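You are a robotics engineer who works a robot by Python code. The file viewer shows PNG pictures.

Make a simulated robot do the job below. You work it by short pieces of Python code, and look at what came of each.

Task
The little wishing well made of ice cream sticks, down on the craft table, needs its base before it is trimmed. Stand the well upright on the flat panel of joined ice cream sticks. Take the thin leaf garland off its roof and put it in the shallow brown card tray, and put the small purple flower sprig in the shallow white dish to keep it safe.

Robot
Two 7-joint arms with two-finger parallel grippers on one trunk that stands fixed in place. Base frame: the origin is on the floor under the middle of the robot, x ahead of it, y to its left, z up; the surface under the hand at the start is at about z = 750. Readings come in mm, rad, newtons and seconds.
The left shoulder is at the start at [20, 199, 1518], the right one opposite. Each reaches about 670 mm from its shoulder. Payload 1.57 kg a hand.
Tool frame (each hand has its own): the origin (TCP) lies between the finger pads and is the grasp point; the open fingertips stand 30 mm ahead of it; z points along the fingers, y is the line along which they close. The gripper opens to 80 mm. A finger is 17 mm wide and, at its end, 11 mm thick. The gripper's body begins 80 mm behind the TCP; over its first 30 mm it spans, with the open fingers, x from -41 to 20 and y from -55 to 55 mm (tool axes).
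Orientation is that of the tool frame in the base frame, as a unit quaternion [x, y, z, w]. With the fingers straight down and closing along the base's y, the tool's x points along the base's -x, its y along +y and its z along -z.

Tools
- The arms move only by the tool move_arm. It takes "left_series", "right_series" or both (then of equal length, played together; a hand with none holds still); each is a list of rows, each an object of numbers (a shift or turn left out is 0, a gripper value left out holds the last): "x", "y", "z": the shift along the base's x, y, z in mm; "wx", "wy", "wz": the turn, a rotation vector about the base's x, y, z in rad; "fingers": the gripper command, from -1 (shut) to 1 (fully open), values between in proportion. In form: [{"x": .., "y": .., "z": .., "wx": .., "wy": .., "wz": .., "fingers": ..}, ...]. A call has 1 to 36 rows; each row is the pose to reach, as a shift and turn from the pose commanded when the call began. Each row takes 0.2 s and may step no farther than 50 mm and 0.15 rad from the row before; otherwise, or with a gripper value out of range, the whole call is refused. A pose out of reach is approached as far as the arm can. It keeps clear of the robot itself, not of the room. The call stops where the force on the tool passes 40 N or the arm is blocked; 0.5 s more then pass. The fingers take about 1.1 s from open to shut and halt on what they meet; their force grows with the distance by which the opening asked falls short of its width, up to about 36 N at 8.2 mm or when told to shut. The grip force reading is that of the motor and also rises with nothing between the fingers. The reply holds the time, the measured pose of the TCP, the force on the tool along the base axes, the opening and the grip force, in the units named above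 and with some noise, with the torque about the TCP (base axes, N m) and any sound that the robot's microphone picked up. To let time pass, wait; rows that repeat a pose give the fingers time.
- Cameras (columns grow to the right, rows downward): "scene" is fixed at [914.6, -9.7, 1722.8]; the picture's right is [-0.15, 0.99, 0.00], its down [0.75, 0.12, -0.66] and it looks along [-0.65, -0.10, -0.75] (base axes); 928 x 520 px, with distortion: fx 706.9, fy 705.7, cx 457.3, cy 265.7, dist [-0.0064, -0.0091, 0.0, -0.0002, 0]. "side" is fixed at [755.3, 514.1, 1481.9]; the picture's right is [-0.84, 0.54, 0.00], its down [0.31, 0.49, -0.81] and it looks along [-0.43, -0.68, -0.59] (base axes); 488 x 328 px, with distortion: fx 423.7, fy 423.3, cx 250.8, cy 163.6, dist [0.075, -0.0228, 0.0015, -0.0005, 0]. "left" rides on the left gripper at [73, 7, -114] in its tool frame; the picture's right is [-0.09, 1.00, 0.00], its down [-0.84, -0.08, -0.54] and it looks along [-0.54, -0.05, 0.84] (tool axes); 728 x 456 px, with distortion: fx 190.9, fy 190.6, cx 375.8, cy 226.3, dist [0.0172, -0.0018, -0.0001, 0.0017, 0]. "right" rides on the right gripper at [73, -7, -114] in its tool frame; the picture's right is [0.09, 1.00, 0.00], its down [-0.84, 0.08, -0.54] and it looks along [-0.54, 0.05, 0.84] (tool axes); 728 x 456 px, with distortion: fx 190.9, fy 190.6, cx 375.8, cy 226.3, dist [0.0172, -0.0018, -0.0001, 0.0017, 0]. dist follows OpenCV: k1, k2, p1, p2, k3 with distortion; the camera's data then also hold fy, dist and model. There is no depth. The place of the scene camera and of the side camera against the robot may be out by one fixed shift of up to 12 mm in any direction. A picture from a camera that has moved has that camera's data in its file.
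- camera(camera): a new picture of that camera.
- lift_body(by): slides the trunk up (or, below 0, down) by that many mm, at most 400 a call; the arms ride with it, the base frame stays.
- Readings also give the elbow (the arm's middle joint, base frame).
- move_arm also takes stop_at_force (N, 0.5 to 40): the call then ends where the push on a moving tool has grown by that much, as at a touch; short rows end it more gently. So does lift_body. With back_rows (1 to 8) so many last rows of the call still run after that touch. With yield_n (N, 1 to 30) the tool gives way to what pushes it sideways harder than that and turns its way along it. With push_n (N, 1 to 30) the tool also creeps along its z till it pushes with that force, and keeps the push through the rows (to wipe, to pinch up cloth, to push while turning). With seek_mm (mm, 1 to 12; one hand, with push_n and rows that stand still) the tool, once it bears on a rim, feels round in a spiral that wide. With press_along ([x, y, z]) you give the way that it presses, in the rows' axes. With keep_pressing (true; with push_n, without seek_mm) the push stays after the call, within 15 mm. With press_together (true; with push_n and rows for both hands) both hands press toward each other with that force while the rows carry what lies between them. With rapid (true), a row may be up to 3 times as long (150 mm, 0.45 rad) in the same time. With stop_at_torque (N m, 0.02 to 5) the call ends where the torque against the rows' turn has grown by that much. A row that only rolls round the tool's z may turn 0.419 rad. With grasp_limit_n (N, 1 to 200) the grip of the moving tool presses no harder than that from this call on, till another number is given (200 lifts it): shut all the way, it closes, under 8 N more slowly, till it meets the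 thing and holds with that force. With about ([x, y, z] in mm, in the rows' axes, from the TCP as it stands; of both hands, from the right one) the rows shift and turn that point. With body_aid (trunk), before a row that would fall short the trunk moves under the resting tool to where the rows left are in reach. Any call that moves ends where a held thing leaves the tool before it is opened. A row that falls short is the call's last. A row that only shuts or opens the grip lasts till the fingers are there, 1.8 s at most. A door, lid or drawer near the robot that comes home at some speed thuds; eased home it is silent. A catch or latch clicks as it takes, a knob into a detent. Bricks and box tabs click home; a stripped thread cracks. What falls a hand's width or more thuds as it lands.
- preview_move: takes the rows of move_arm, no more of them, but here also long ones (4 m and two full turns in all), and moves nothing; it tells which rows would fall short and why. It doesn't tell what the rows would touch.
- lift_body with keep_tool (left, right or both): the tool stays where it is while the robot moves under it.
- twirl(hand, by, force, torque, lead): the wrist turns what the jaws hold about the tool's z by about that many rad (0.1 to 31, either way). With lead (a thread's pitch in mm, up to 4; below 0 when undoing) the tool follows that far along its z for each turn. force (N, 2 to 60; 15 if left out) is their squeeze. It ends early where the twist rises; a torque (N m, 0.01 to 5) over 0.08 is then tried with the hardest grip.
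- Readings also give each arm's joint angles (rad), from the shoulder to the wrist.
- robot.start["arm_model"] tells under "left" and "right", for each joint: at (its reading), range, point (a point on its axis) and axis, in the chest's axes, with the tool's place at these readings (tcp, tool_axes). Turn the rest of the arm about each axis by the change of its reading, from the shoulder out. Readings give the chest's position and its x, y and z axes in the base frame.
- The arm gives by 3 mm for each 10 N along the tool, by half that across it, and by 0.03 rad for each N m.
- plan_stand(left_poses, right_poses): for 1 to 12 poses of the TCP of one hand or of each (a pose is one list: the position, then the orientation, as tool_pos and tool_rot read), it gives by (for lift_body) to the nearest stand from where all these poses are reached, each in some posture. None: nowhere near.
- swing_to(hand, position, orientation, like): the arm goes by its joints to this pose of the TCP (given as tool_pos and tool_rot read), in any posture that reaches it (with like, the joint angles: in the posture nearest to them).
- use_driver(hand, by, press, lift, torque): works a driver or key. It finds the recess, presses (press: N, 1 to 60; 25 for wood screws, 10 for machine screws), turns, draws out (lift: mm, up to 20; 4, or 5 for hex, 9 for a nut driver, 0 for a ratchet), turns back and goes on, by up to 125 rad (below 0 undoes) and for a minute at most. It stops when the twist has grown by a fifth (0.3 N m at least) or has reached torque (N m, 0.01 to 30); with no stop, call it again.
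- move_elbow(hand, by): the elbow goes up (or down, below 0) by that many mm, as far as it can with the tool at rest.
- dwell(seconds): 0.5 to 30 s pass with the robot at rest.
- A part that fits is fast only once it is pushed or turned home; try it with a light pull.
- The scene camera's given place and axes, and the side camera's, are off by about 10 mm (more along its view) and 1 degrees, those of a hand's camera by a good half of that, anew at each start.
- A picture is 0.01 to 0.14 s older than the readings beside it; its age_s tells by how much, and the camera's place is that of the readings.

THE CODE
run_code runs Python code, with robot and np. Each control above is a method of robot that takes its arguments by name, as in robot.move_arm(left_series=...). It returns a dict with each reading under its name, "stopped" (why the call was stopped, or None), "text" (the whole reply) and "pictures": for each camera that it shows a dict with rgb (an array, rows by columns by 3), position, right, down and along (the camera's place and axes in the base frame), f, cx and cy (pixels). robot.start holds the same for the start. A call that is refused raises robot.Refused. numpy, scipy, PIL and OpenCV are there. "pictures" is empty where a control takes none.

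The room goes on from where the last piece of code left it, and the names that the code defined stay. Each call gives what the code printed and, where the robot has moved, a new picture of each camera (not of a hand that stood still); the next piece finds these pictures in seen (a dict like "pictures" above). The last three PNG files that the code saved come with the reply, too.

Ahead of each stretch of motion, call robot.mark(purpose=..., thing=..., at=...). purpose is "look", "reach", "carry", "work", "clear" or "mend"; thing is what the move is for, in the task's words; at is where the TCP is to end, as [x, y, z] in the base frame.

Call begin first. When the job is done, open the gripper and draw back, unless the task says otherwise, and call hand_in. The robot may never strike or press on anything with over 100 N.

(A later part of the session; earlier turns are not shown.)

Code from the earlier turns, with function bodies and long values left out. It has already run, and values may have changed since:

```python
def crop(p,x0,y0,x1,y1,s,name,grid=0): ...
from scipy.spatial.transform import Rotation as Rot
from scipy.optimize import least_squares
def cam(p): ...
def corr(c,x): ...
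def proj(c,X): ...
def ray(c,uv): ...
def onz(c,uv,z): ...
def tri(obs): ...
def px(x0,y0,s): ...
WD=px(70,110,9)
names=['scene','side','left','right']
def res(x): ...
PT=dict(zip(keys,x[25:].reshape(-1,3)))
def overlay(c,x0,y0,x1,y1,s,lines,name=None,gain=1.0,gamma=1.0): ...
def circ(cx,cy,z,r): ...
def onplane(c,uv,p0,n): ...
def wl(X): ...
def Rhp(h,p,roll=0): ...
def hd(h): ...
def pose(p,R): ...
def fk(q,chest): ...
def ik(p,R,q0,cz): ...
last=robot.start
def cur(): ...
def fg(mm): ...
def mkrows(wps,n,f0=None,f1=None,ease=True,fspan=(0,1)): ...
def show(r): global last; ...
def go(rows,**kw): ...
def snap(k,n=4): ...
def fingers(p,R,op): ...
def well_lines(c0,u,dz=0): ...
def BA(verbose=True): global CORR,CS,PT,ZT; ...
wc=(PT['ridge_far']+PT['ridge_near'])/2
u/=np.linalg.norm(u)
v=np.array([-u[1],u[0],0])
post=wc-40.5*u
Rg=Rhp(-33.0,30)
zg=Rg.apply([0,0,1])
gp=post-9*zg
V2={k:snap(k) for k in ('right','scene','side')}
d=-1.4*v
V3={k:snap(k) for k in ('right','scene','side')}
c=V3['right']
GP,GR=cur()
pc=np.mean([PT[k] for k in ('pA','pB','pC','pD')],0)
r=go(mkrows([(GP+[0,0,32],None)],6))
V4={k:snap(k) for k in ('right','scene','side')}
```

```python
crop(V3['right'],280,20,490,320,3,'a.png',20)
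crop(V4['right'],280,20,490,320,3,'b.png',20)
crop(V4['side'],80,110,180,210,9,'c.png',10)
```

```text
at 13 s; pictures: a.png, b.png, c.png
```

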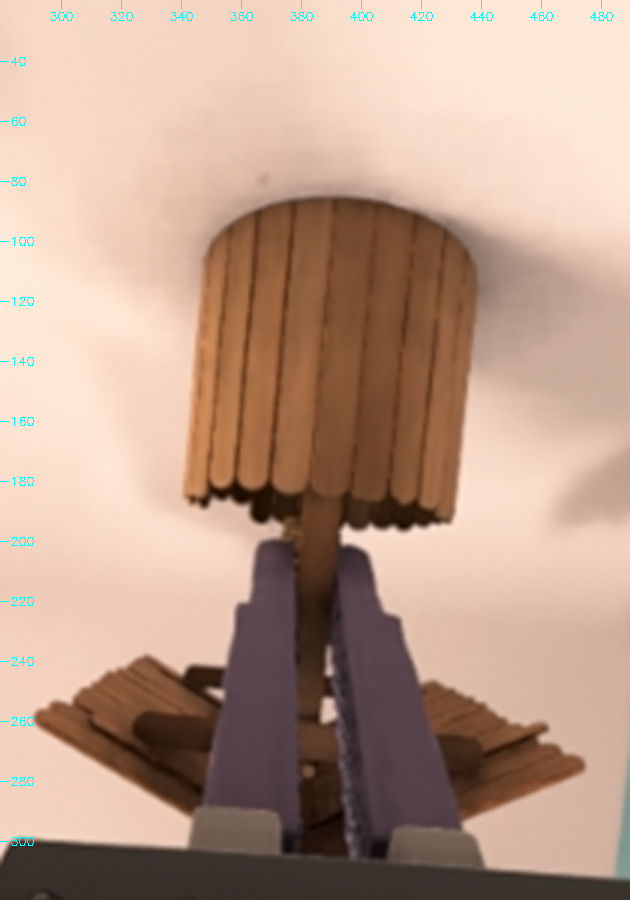

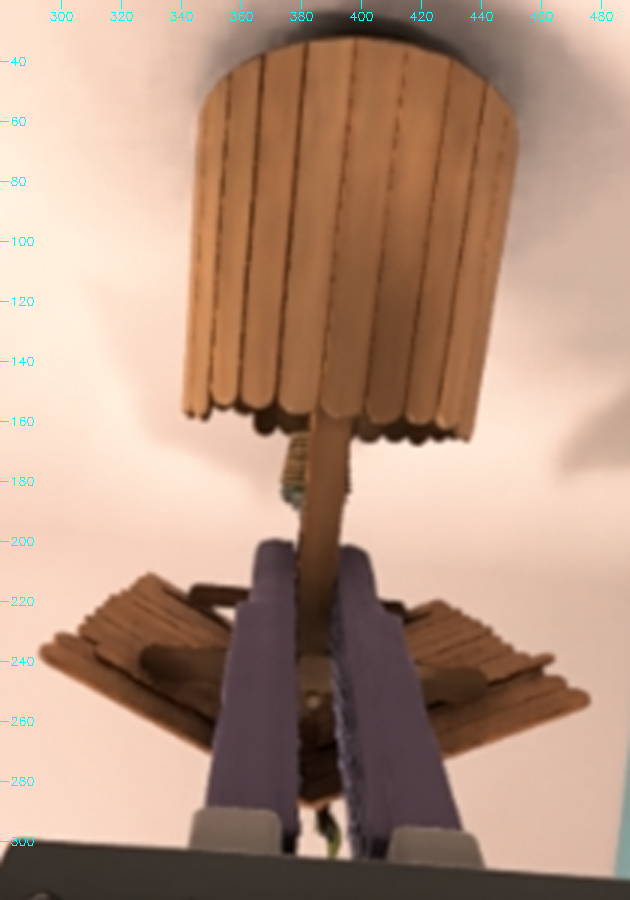

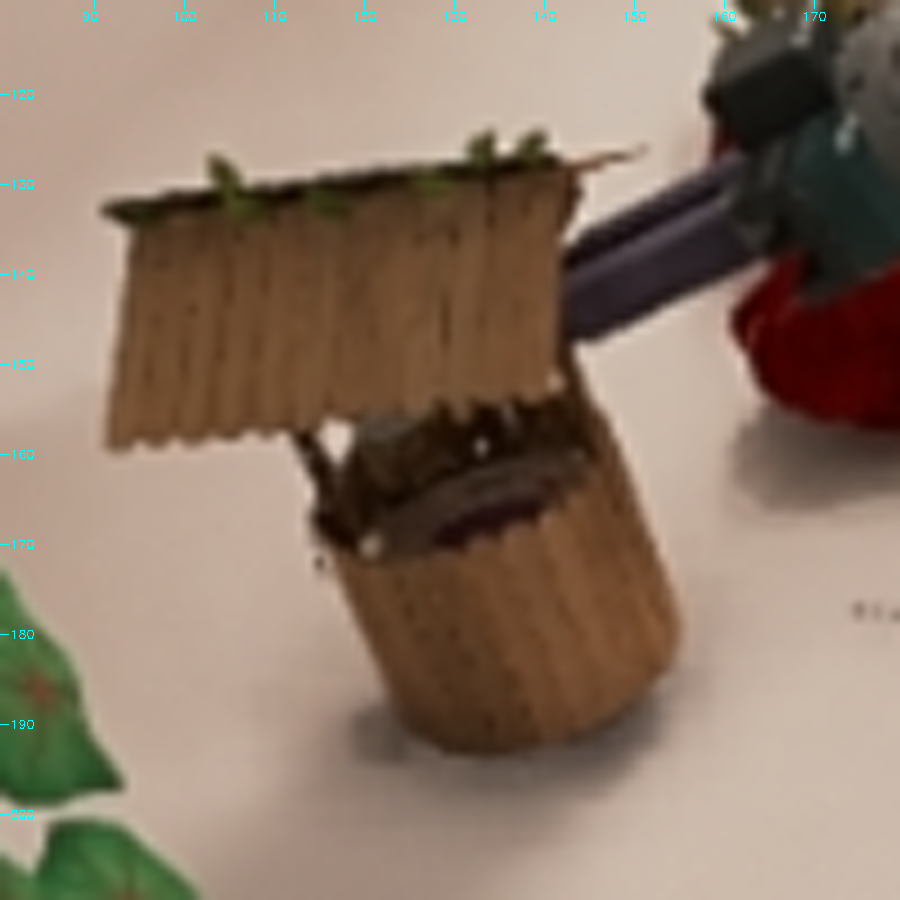

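```python
s3=px(110,360,5); s4=px(100,350,5); r3=px(290,60,4); r3b=px(280,20,3); d4=px(80,110,9)
F={'e2n':(dict(scene=s3(517,105),right=r3(5,797),side=WD(738,200)),dict(scene=s4(552,123),right=r3(12,707),side=d4(646,150))),
'e2f':(dict(scene=s3(124,410),right=r3(155,715)),dict(scene=s4(190,460),right=r3(160,603))),
'ef':(dict(scene=s3(402,728),right=r3(538,748),side=WD(183,440)),dict(scene=s4(460,780),right=r3(545,641),side=d4(106,450))),
'en':(dict(scene=s3(802,390),right=r3(740,858)),dict(scene=s4(837,412),right=r3(747,773)))}
M={}
for n,(a,b) in F.items():
    X,e=tri([(V3[k],q) for k,q in a.items()]); M[n]=X; print(n,wl(X),e)
for n,a,b,uu in (('dot',r3(372,868),r3(377,774),-42),('bot',r3b(333,198),r3b(357,39),-42.5),('top',r3b(309,490),r3b(319,410),-42.5)):
    M[n]=onplane(V3['right'],a,wc+uu*u,u); F[n]=(dict(right=a),dict(right=b)); print(n,wl(M[n]))
def T(x,X): return Rot.from_rotvec(x[3:]).apply(X-post)+post+x[:3]
def f(x): return np.concatenate([proj(V4[k],T(x,M[n]))[0]-q-(proj(V3[k],M[n])[0]-F[n][0][k]) for n in F for k,q in F[n][1].items()])
s=least_squares(f,np.zeros(6)); xs=s.x; B=np.array([u,v,[0,0,1]])
print('shift',B@xs[:3],'rot',np.degrees(B@xs[3:]),s.fun)
W=lambda a,b,z: wc*[1,1,0]+a*u+b*v+[0,0,z]
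print('far bottom',wl(T(xs,W(42.5,0,750))),'near bottom',wl(T(xs,W(-42.5,0,750))))
tp,tR=cur()
for z in (840,850,860,870,883): print(z,tR.inv().apply(T(xs,W(-40.5,0,z))-tp), GR.inv().apply(W(-40.5,0,z)-GP))
Fs=[robot.camera(camera='side') for i in range(12)]
print([a['time'] for a in Fs]); print(np.array([a['right_contact_force'] for a in Fs]).T)
```

```text
e2n [-61.2 -62.6 883.4] [ 0.2  1.6 -0.5  0.5  0.3  0.1]
e2f [ 61.9 -62.9 884.4] [ 0.  0. -0.  0.]
ef [ 61.6  65.5 885.1] [-0.1  0.2 -0.   0.1  0.4 -0.1]
en [-62.1  64.6 883.7] [ 0.  0. -0.  0.]
dot [-42.    2.8 896.8]
bot [-42.5  -4.3 751.9]
top [-42.5  -3.7 823.4]
shift [-5.9  0.8 12.6] rot [ 0.6  9.9 -0.5] [ 0.9  0.4 -0.5  0.3 -0.2  0.9  0.1  0.6 -0.6  0.1  0.3  0.2 -0.  -0.  -0.4  0.4  0.5  0.1 -0.5  0.4  0.2 -0.1 -0.2  0.2  0.1 -0.2]
far bottom [ 17.7   1.3 749.9] near bottom [-66.    2.  764.4]
840 [31.1  1.4 17.8] [11.4 -0.3 16. ]
850 [21.7  1.4 14.4] [ 2.8 -0.3 11. ]
860 [12.3  1.3 11. ] [-5.9 -0.3  6. ]
870 [2.9 1.2 7.7] [-14.5  -0.4   1. ]
883 [-9.4  1.1  3.3] [-25.8  -0.4  -5.5]
Traceback (most recent call last):
  File "code19", line 21, in <module>
    print([a['time'] for a in Fs]); print(np.array([a['right_contact_force'] for a in Fs]).T)
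           ~^^^^^^^^
KeyError: 'time'
at 13 s; pictures: none, as the robot has not moved
```

```python
r=show(robot.dwell(seconds=1.0)); print(r['text'])
V5={k:snap(k) for k in ('right','scene','side')}
for k in V5: print(k,np.abs(V5[k]['rgb'].astype(float)-V4[k]['rgb']).max())
crop(V5['right'],345,180,425,310,8,'a.png',10)
crop(V5['scene'],130,375,250,485,9,'b.png',10)
crop(V3['scene'],130,375,250,485,9,'c.png',10)
```

```text
stopped None t 13.9 pos [509.0, -403.8, 888.5] rot [0.248, 0.828, -0.143, 0.482] F [-0.7, 0.2, 1.7] T [-0.04, -0.01, 0.01] open 9.2 gf 18.8 q [0.449, 0.45, -0.278, 1.119, -0.328, -0.73, 1.04] chest [0.4, -0.9, 1216.5] {}
time: 13.9
left_tool_pos: [397.8, 295.9, 862.0]
left_tool_rot: [0.0, 1.0, 0.0, 0.0]
left_contact_force: [-0.7, 0.4, -0.4]
left_mean force: [-0.19, -0.02, 0.21]
left_torque: [-0.02, -0.01, -0.02]
left_opening: 80.0
left_finger_force: 0.0
left_joint angles: [0.785, 0.634, -0.703, 1.145, 0.888, -1.581, 0.232]
left_elbow: [177.3, 324.9, 1087.1]
right_tool_pos: [509.0, -403.8, 888.5]
right_tool_rot: [0.248, 0.828, -0.143, 0.482]
right_contact_force: [-0.7, 0.2, 1.7]
right_mean force: [-0.58, -0.13, 0.75]
right_torque: [-0.04, -0.01, 0.01]
right_opening: 9.2
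right_finger_force: 18.8
right_joint angles: [0.449, 0.45, -0.278, 1.119, -0.328, -0.73, 1.04]
right_elbow: [136.9, -293.1, 1033.3]
trunk travel left (down, up): [-593.0, 647.0]
chest position: [0.4, -0.9, 1216.5]
chest axes: [[1.0, 0.0, 0.0], [0.0, 1.0, 0.0], [0.0, 0.0, 1.0]]
right 44.0
scene 66.0
side 84.0
at 14 s; pictures: scene, side, a.png, b.png, c.png
```

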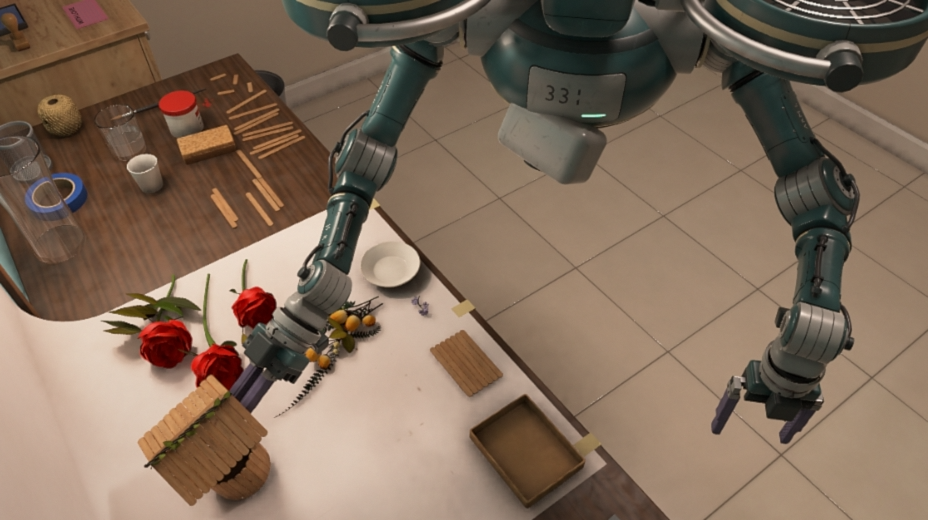

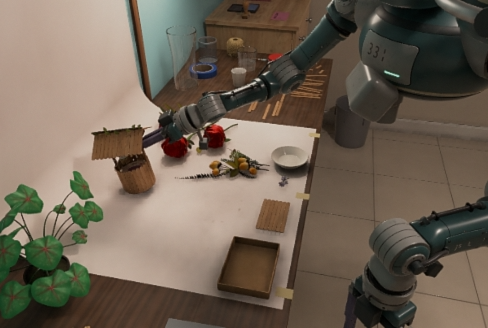

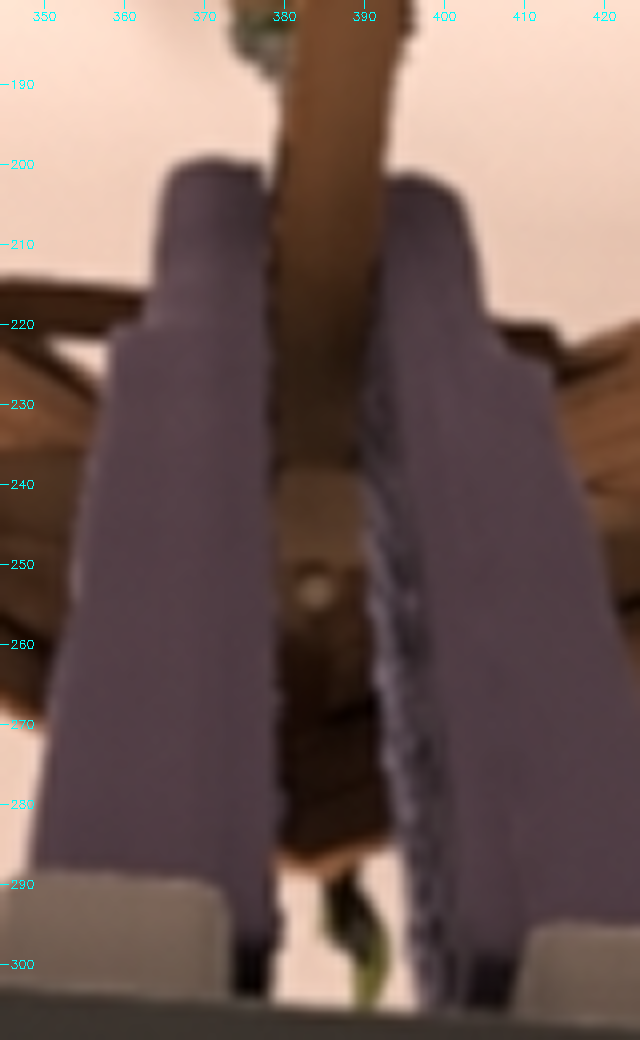

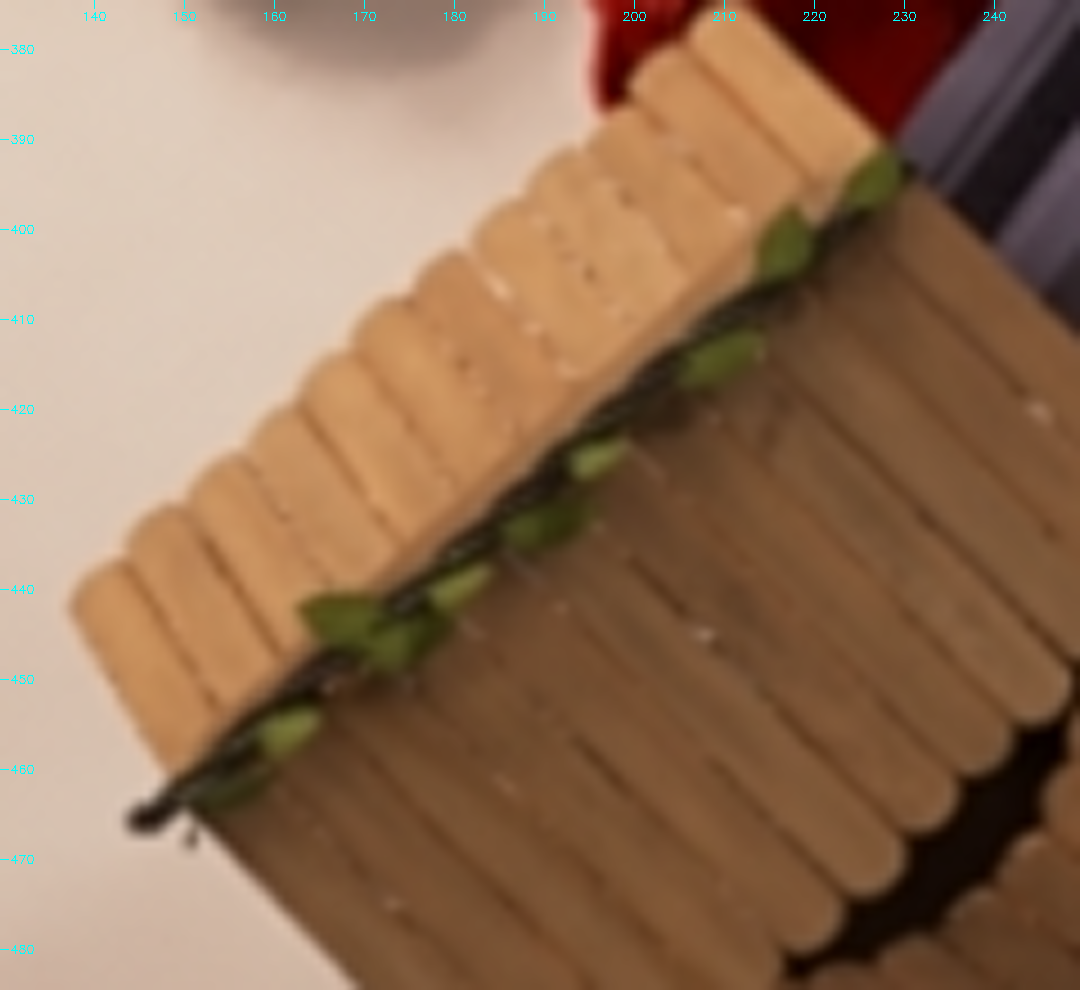

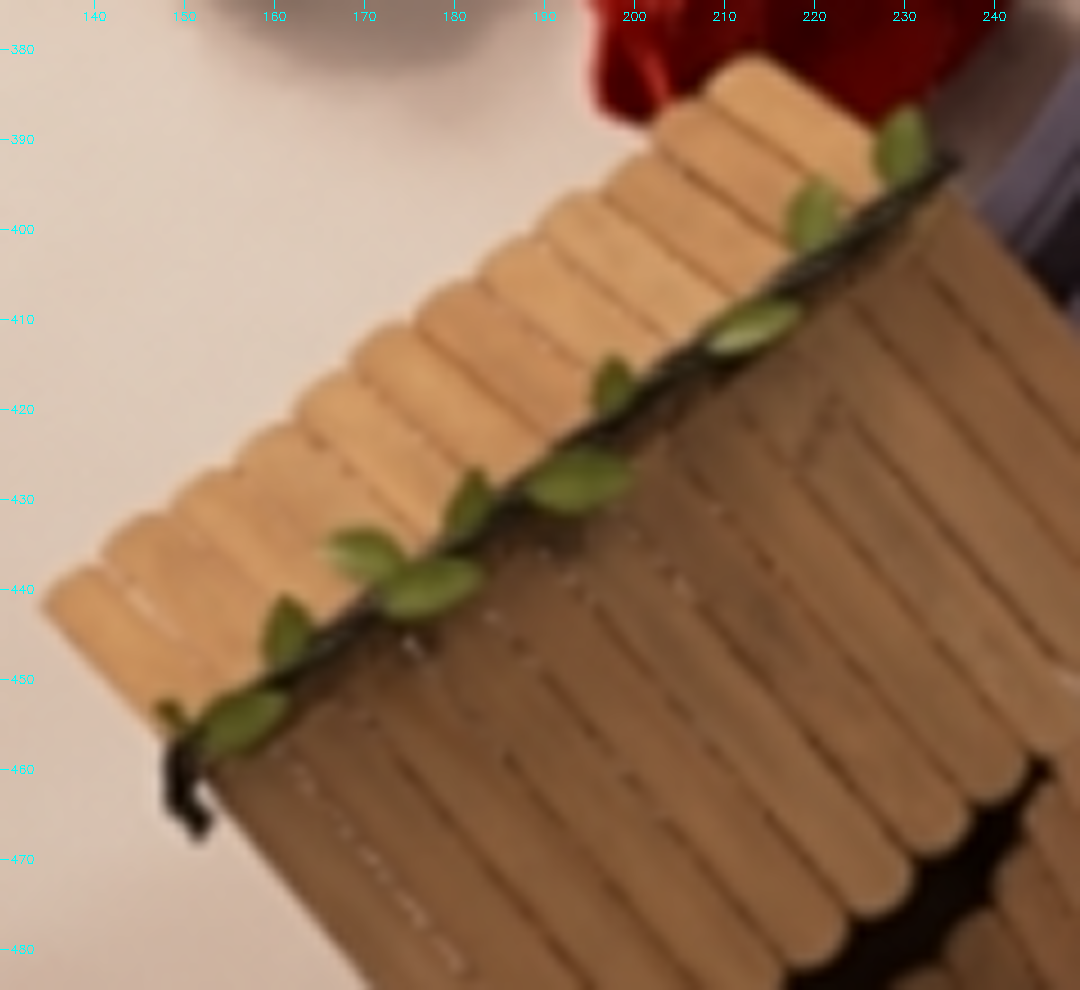

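```python
robot.mark(purpose='mend',thing='wishing well',at=[float(a) for a in cur()[0]])
r=go([dict(fingers=-1)],grasp_limit_n=200)
V6={k:snap(k) for k in ('right','scene','side')}
def dif(a,b,x0,y0,x1,y1,s,name):
    d=np.clip(128+2*(a['rgb'].astype(float)-b['rgb']),0,255).astype(np.uint8); crop(dict(rgb=d),x0,y0,x1,y1,s,name)
dif(V5['right'],V4['right'],280,20,490,320,2,'a.png'); dif(V6['right'],V5['right'],280,20,490,320,2,'b.png')
```

```text
stopped None t 14.5 pos [508.9, -403.7, 888.5] rot [0.248, 0.828, -0.144, 0.482] F [0.1, 0.2, 0.6] T [-0.05, 0.0, 0.02] open 9.1 gf 35.8 q [0.449, 0.45, -0.278, 1.121, -0.33, -0.73, 1.04] chest [0.4, -0.9, 1216.5] {}
at 15 s; pictures: scene, side, a.png, b.png
```

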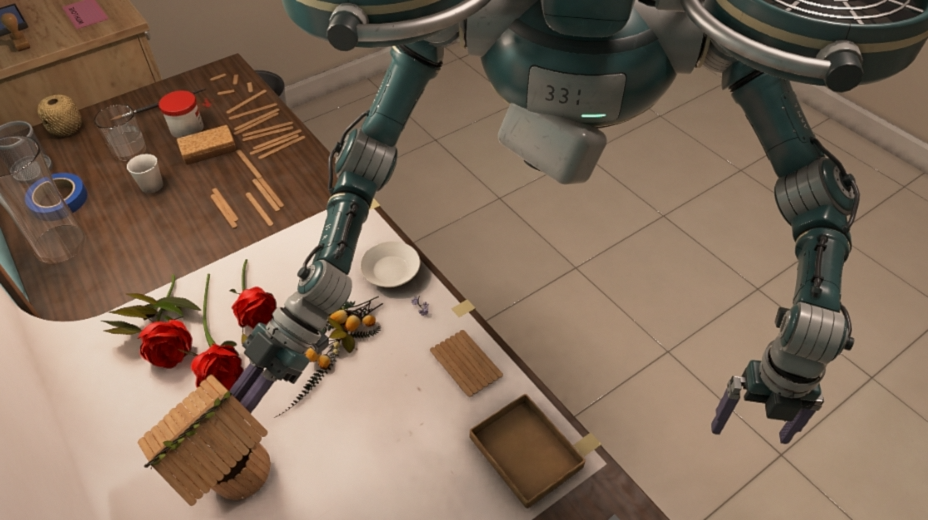

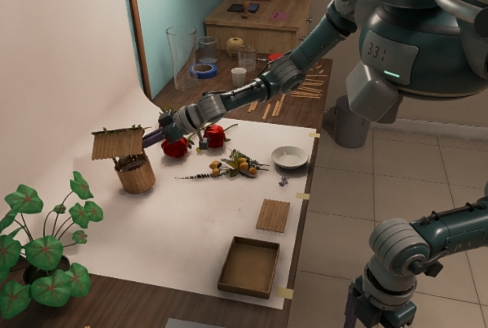

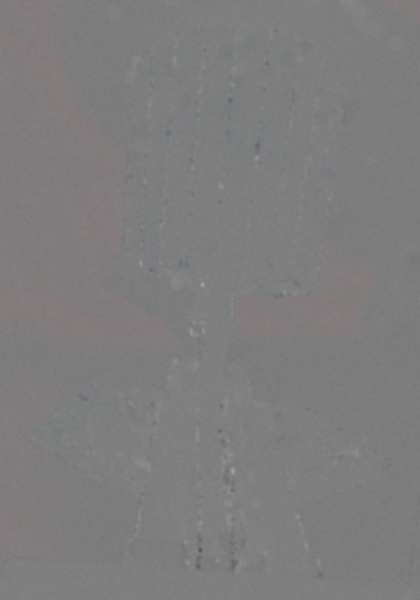

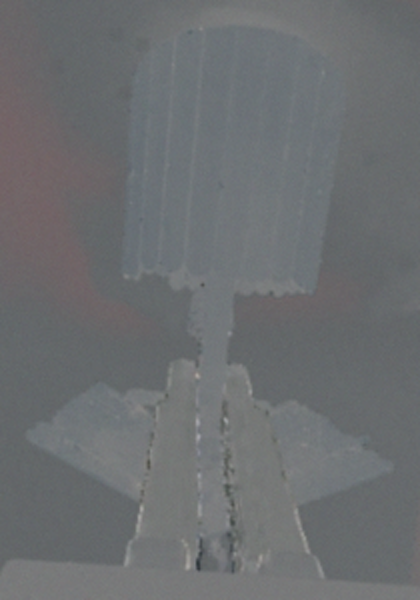

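```python
tp,tR=cur(); HP,HR=tp,tR
Rup=Rot.from_rotvec(-np.radians(9.9)*v)*tR
r=go(mkrows([(tp,Rup)],7))
V7={k:snap(k) for k in ('right','scene','side')}
dif(V7['right'],V6['right'],280,20,490,320,2,'a.png'); crop(V7['scene'],100,350,290,520,5,'b.png',10)
```

```text
stopped None t 16.2 pos [508.1, -403.3, 889.1] rot [0.234, 0.786, -0.165, 0.548] F [-0.7, -0.5, -0.3] T [0.02, 0.0, 0.01] open 9.0 gf 36.2 q [0.4, 0.38, -0.223, 1.052, -0.737, -0.588, 1.325] chest [0.3, -0.9, 1216.5] {}
at 16 s; pictures: scene, right, side, a.png, b.png
```

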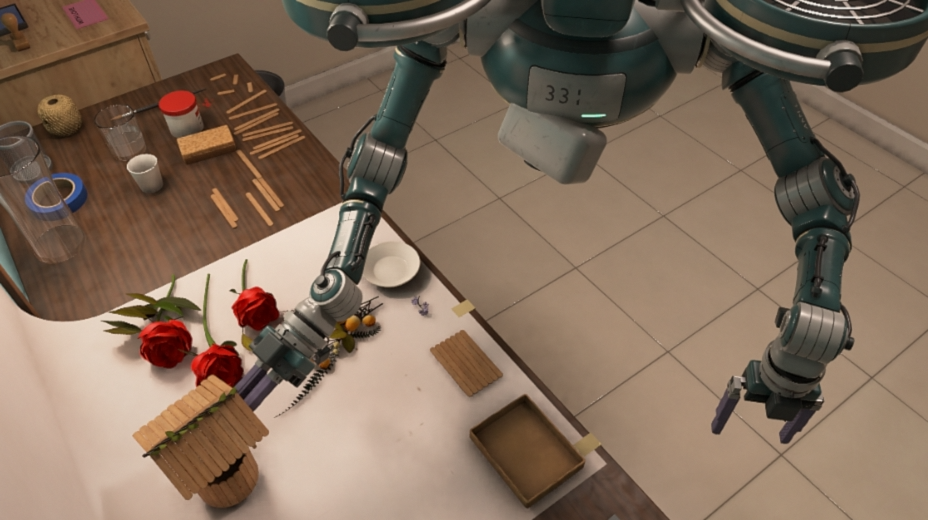

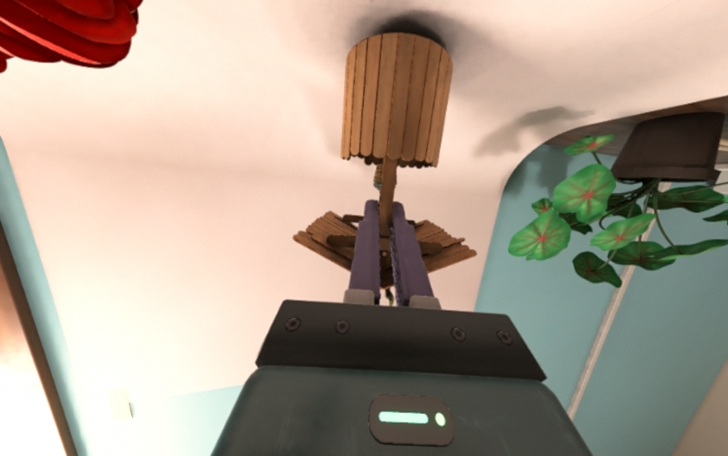

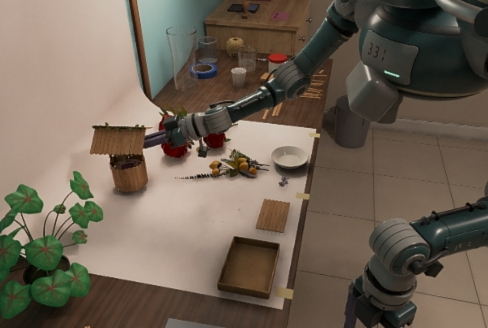

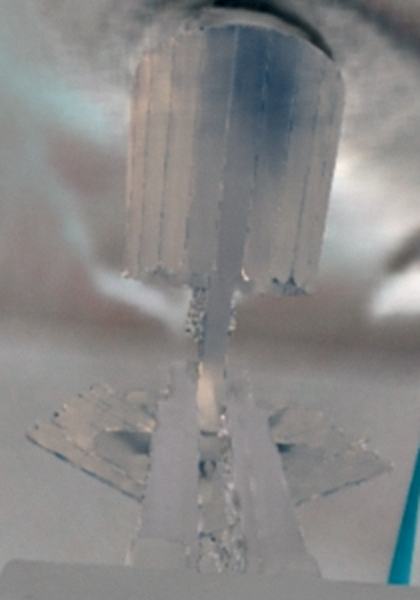

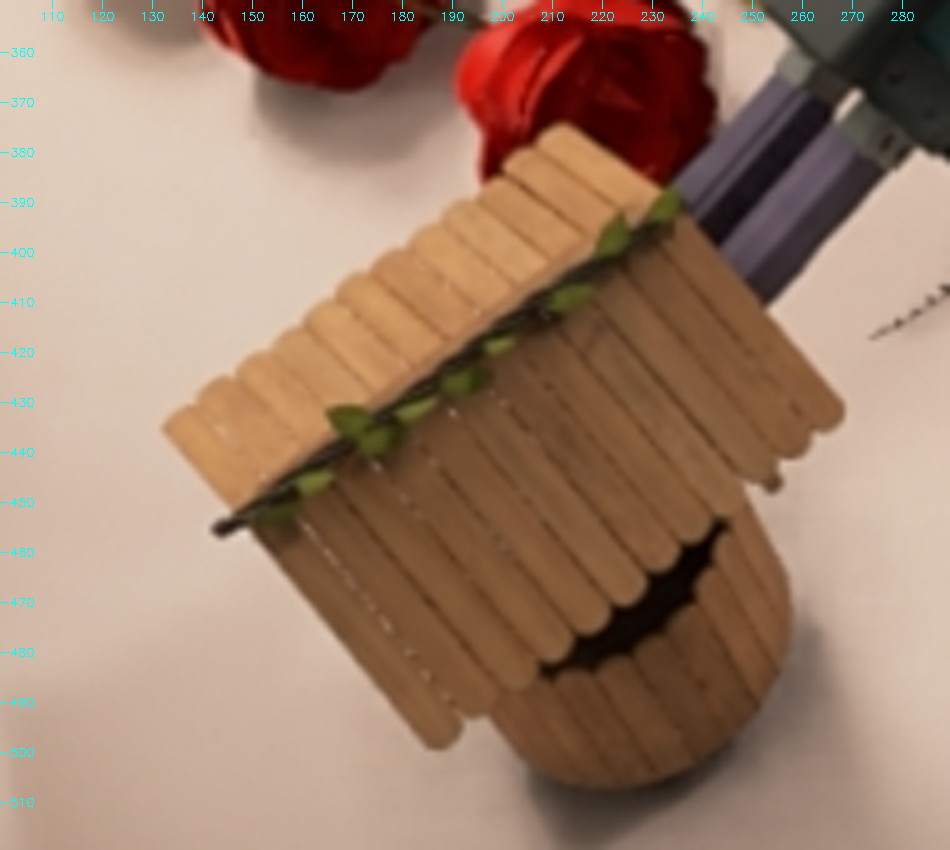

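```python
Rw0=Rot.from_matrix(np.array([u,v,[0,0,1]]).T)
Rw=Rot.from_rotvec(xs[3:])*Rw0; bw=T(xs,W(0,1.5,750))
RwT=HR.inv()*Rw; bT=HR.inv().apply(bw-HP)
def wellnow():
    p,R=cur(); return p+R.apply(bT),(R*RwT)
b,Rn=wellnow(); print(b,Rn.as_euler('xyz',degrees=True))
def tool_for(b,h,roll=0):
    R=Rot.from_euler('xyz',[roll,0,h],degrees=True)*RwT.inv(); return np.array(b)-R.apply(bT),R
def carry_rows(h1,n=30):
    p0,R0=cur(); b0,Rn=wellnow(); e0=Rn.as_euler('xyz',degrees=True); rows=[]; ps=[]
    for i in range(1,n+1):
        s=(1-np.cos(np.pi*i/n))/2
        bb=b0+(np.r_[pc[:2],768]-b0)*s+[0,0,16*np.sin(np.pi*i/n)**2]
        R=Rot.from_euler('xyz',e0+(np.array([0.6,0,h1])-e0)*s,degrees=True)*RwT.inv(); p=bb-R.apply(bT); w=(R*R0.inv()).as_rotvec(); d=p-p0
        rows.append(dict(x=float(d[0]),y=float(d[1]),z=float(d[2]),wx=float(w[0]),wy=float(w[1]),wz=float(w[2]))); ps.append((p,R))
    return rows,ps
for h in (5,12,20):
    rows,ps=carry_rows(h); q=np.array(last['right_joint angles'])
    p,R=ps[-1]; ps+=[(p-[0,0,15],R),(p-[0,0,15]-30*R.apply([0,0,1]),R),(p-[0,0,15]-65*R.apply([0,0,1]),R)]
    ex=[dict(rows[-1],**dict(zip('xyz',[float(a) for a in pp-cur()[0]]))) for pp,_ in ps[-3:]]
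    print(h,robot.preview_move(right_series=rows+ex)['text'])
    for i,(p,R) in enumerate(ps):
        q,e,el=ik(p,R,q,1216.5)
        if i in (10,15,20,29,30,32): print('  ',p,q.round(2).tolist(),round(e,1),el)
```

```text
[ 548.2 -425.7  763.6] [  0.4   0.4 -33.4]
5 every row is in reach
   [ 427.9 -321.   903.7] [-0.06, 0.49, -0.26, 1.76, -0.61, -0.77, 1.19] 0.0 [  31.6 -305.4 1001. ]
   [ 360.1 -250.7  907.2] [-0.36, 0.49, -0.32, 2.07, -0.75, -0.76, 1.2] 0.0 [ -31.6 -305.3 1006.9]
   [ 297.4 -184.5  902.8] [-0.59, 0.45, -0.42, 2.2, -1.02, -0.67, 1.27] 0.0 [ -82.8 -292.8 1020.2]
   [ 244.9 -128.   893.2] [-0.74, 0.4, -0.54, 2.18, -1.35, -0.57, 1.41] 0.0 [-115.8 -278.6 1034.6]
   [ 244.9 -128.   878.2] [-0.72, 0.39, -0.54, 2.1, -1.43, -0.56, 1.51] 0.0 [-112.2 -276.5 1031. ]
   [ 183.9 -133.5  900.1] [-0.94, 0.51, -0.61, 2.22, -1.7, -0.69, 1.72] 0.0 [-142.1 -301.8 1071.5]
12 every row is in reach
   [ 427.4 -322.6  903.7] [-0.08, 0.53, -0.26, 1.77, -0.58, -0.73, 1.19] 0.0 [  29.  -313.3 1005. ]
   [ 359.8 -253.8  907.2] [-0.38, 0.56, -0.29, 2.08, -0.7, -0.68, 1.21] 0.0 [ -33.7 -319.6 1015.4]
   [ 297.7 -189.   902.8] [-0.62, 0.52, -0.35, 2.2, -0.94, -0.54, 1.25] 0.0 [ -83.6 -310.2 1030. ]
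   [ 246.2 -133.6  893.2] [-0.79, 0.43, -0.4, 2.2, -1.26, -0.37, 1.36] 0.0 [-120.4 -289.7 1043.4]
   [ 246.2 -133.6  878.2] [-0.78, 0.4, -0.39, 2.12, -1.39, -0.32, 1.49] 0.1 [-120.1 -281.8 1039.3]
   [ 186.4 -146.4  900.1] [-1.01, 0.58, -0.44, 2.25, -1.75, -0.51, 1.85] 0.1 [-142.9 -320.1 1087.3]
20 every row is in reach
   [ 426.9 -324.5  903.7] [-0.09, 0.57, -0.25, 1.77, -0.55, -0.68, 1.2] 0.0 [  26.5 -322.1 1009.9]
   [ 359.7 -257.4  907.2] [-0.41, 0.63, -0.26, 2.07, -0.65, -0.58, 1.22] 0.0 [ -34.9 -334.9 1025.7]
   [ 298.7 -194.1  902.8] [-0.65, 0.6, -0.27, 2.19, -0.85, -0.4, 1.24] 0.0 [ -81.5 -328.7 1041.1]
   [ 248.5 -139.7  893.2] [-0.8, 0.5, -0.28, 2.2, -1.05, -0.18, 1.23] 0.0 [-116.2 -307.4 1050.4]
   [ 248.5 -139.7  878.2] [-0.8, 0.4, -0.23, 2.12, -1.09, -0.07, 1.22] 0.1 [-122.1 -287.2 1043.5]
   [ 191.1 -160.8  900.1] [-1.02, 0.77, -0.36, 2.24, -1.8, -0.45, 2.04] 0.1 [-119.  -358.5 1102. ]
at 16 s; pictures: scene, side
```

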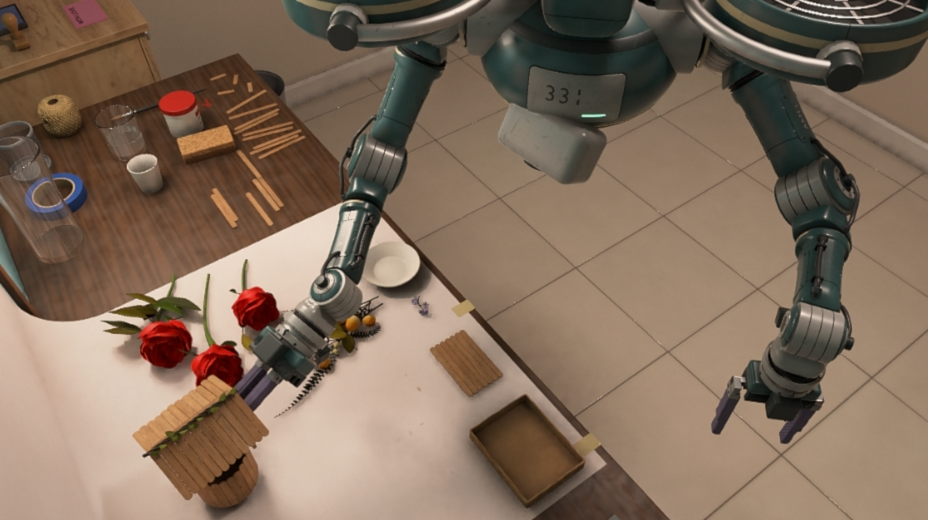

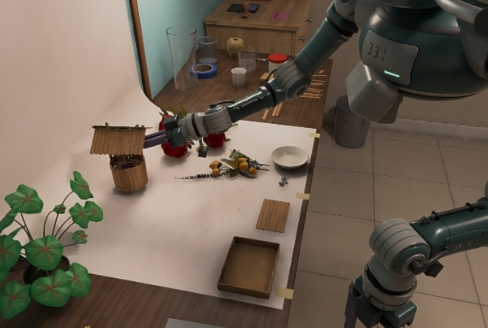

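```python
rows,ps=carry_rows(10,30)
robot.mark(purpose='carry',thing='wishing well',at=[float(a) for a in ps[-1][0]-[0,0,15]])
r=go(rows)
V8={k:snap(k) for k in names}
b,Rn=wellnow(); print(b,Rn.as_euler('xyz',degrees=True),pc)
def wlines(b,R):
    Wp=lambda a: b+R.apply(np.array(a,float))
    return [Wp(circ(0,0,0,42.5)),Wp(circ(0,0,74.5,42.5)),Wp([(-62,-65,134),(-62,0,167),(-62,65,134),(62,65,134),(62,0,167),(62,-65,134),(-62,-65,134)])]
pl=[np.array([PT[k] for k in ('pA','pB','pC','pD','pA')])]
overlay(V8['scene'],380,220,560,420,5,wlines(b,Rn)+pl,'a.png')
overlay(V8['side'],220,130,330,250,8,wlines(b,Rn)+pl,'b.png')
overlay(V8['right'],280,0,500,320,3,wlines(b,Rn)+pl,'c.png');
```

```text
stopped None t 22.6 pos [246.1, -133.4, 893.2] rot [-0.071, 0.815, 0.05, 0.573] F [0.2, 0.1, 0.3] T [0.01, 0.06, -0.02] open 9.0 gf 35.7 q [-0.764, 0.435, -0.45, 2.189, -1.297, -0.438, 1.4] chest [0.3, -0.8, 1216.4] {}
[ 291.5 -121.7  768. ] [0.5 0.  9.8] [ 291.1 -120.   752.7]
at 23 s; pictures: scene, right, side, a.png, b.png, c.png
```

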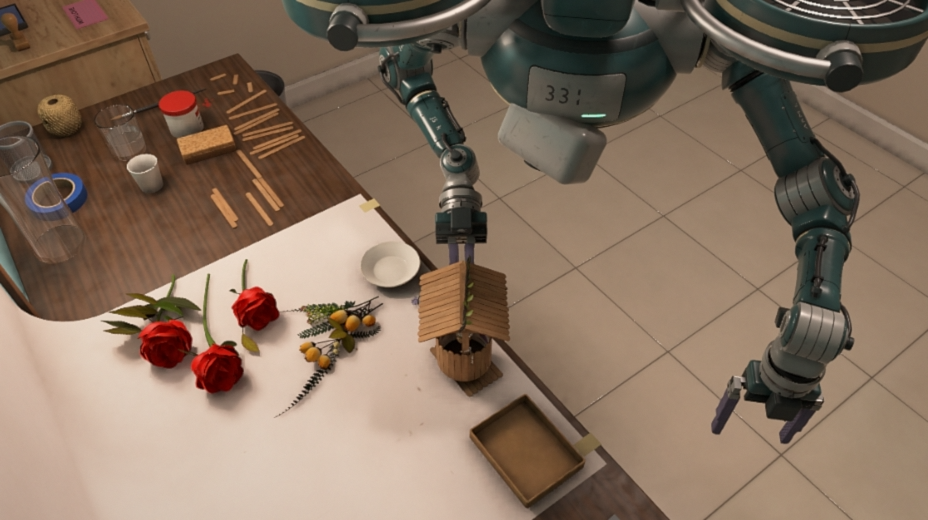

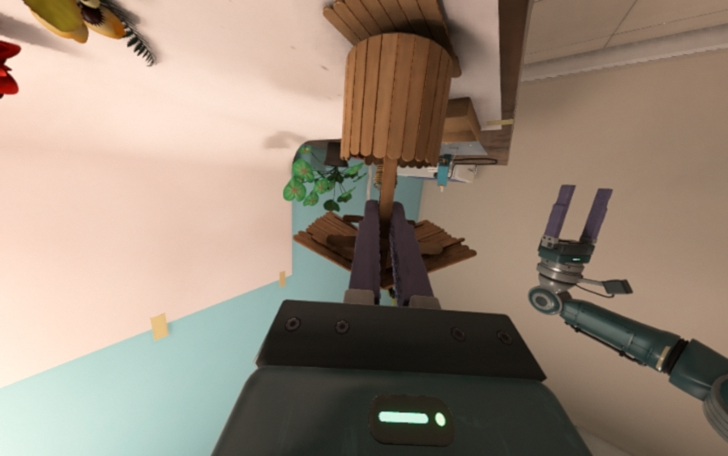

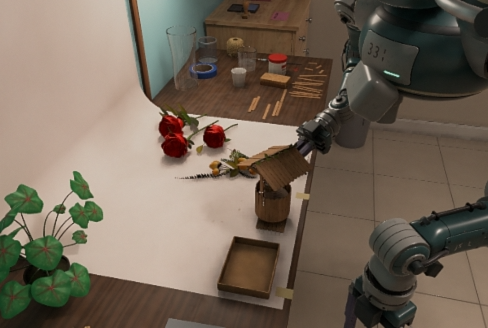

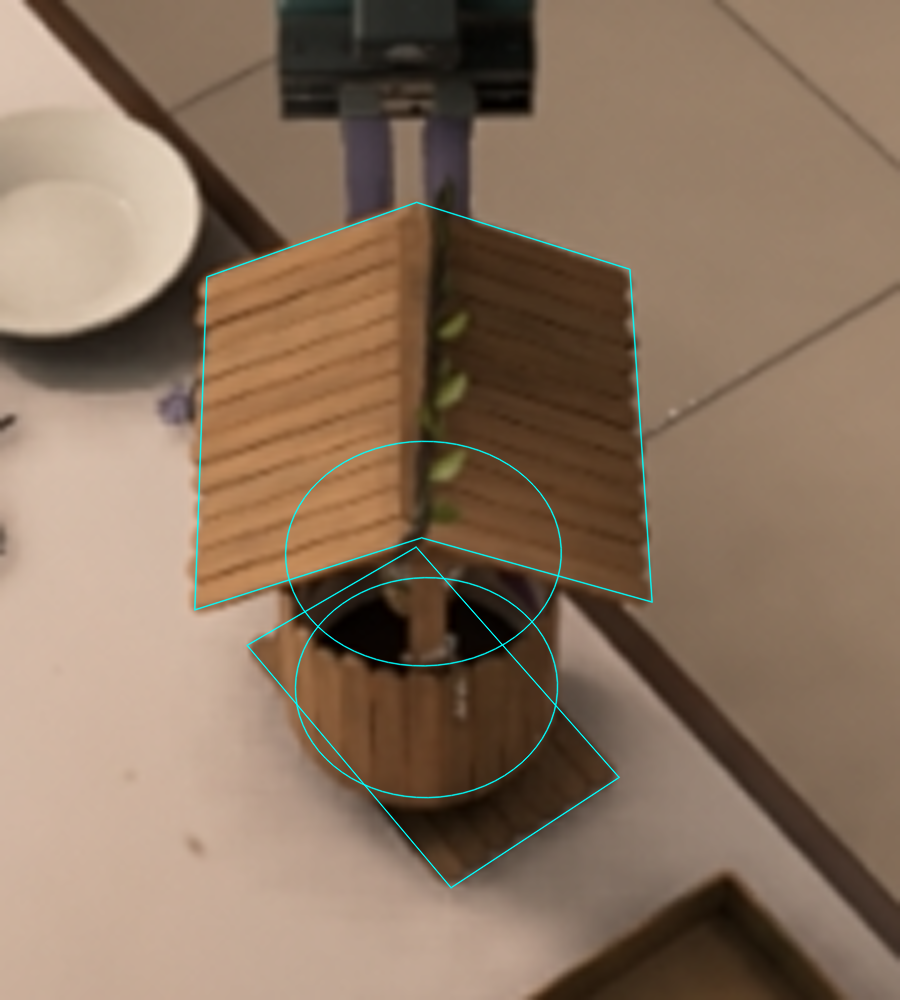

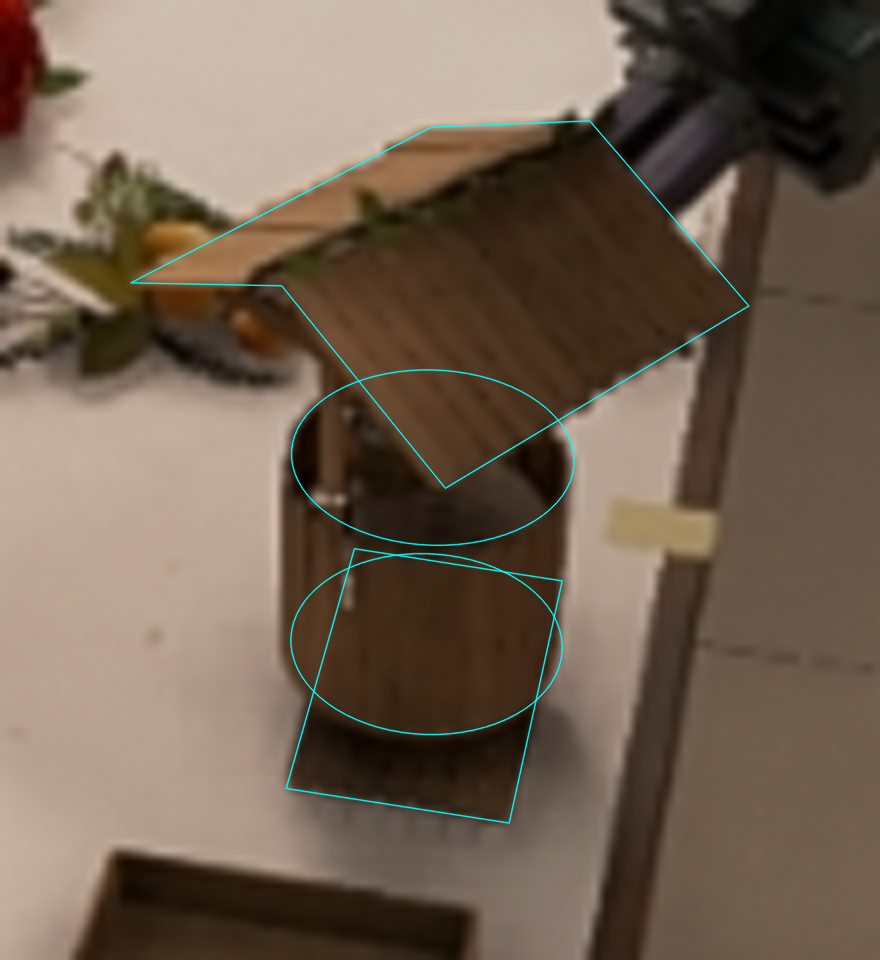

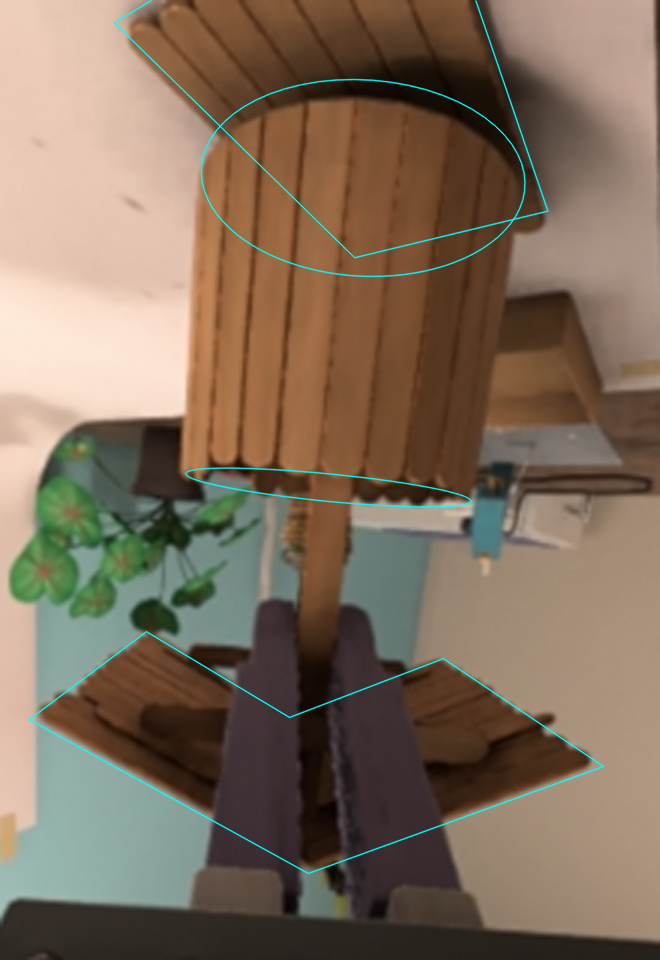

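```python
zs=[0.6,2,4,6.2,8.2,9.8,11,11.8]+list(np.arange(12.4,19.1,0.55))
rows=[]
for i,z in enumerate(zs):
    s=min(1,z/11); w=-np.radians(0.4)*s*hd(10)
    rows.append(dict(x=-3.0*s,y=1.6*s,z=float(-z),wx=float(w[0]),wy=float(w[1])))
r=go(rows,stop_at_force=2.0)
V9={k:snap(k) for k in names}
b,Rn=wellnow(); print(b,Rn.as_euler('xyz',degrees=True),pc)
overlay(V9['scene'],380,220,560,420,5,pl,'a.png')
dif(V9['right'],V8['right'],280,0,490,320,2,'b.png')
crop(V9['left'],0,60,240,330,3,'c.png',20)
```

```text
stopped stopped in row 16 (right hand): the force on the tool changed by as much as was asked; the commanded pose now lies on the row's line, as far along as the tool got t 26.3 pos [243.9, -131.6, 878.4] rot [-0.072, 0.814, 0.051, 0.575] F [-0.2, 0.2, 0.6] T [-0.01, -0.05, 0.0] open 9.0 gf 35.7 q [-0.756, 0.417, -0.459, 2.114, -1.44, -0.424, 1.541] chest [-0.5, -0.1, 1218.8] {}
[ 289.8 -119.7  753.4] [ 0.5 -0.2 10. ] [ 291.1 -120.   752.7]
at 26 s; pictures: scene, right, side, a.png, b.png, c.png
```

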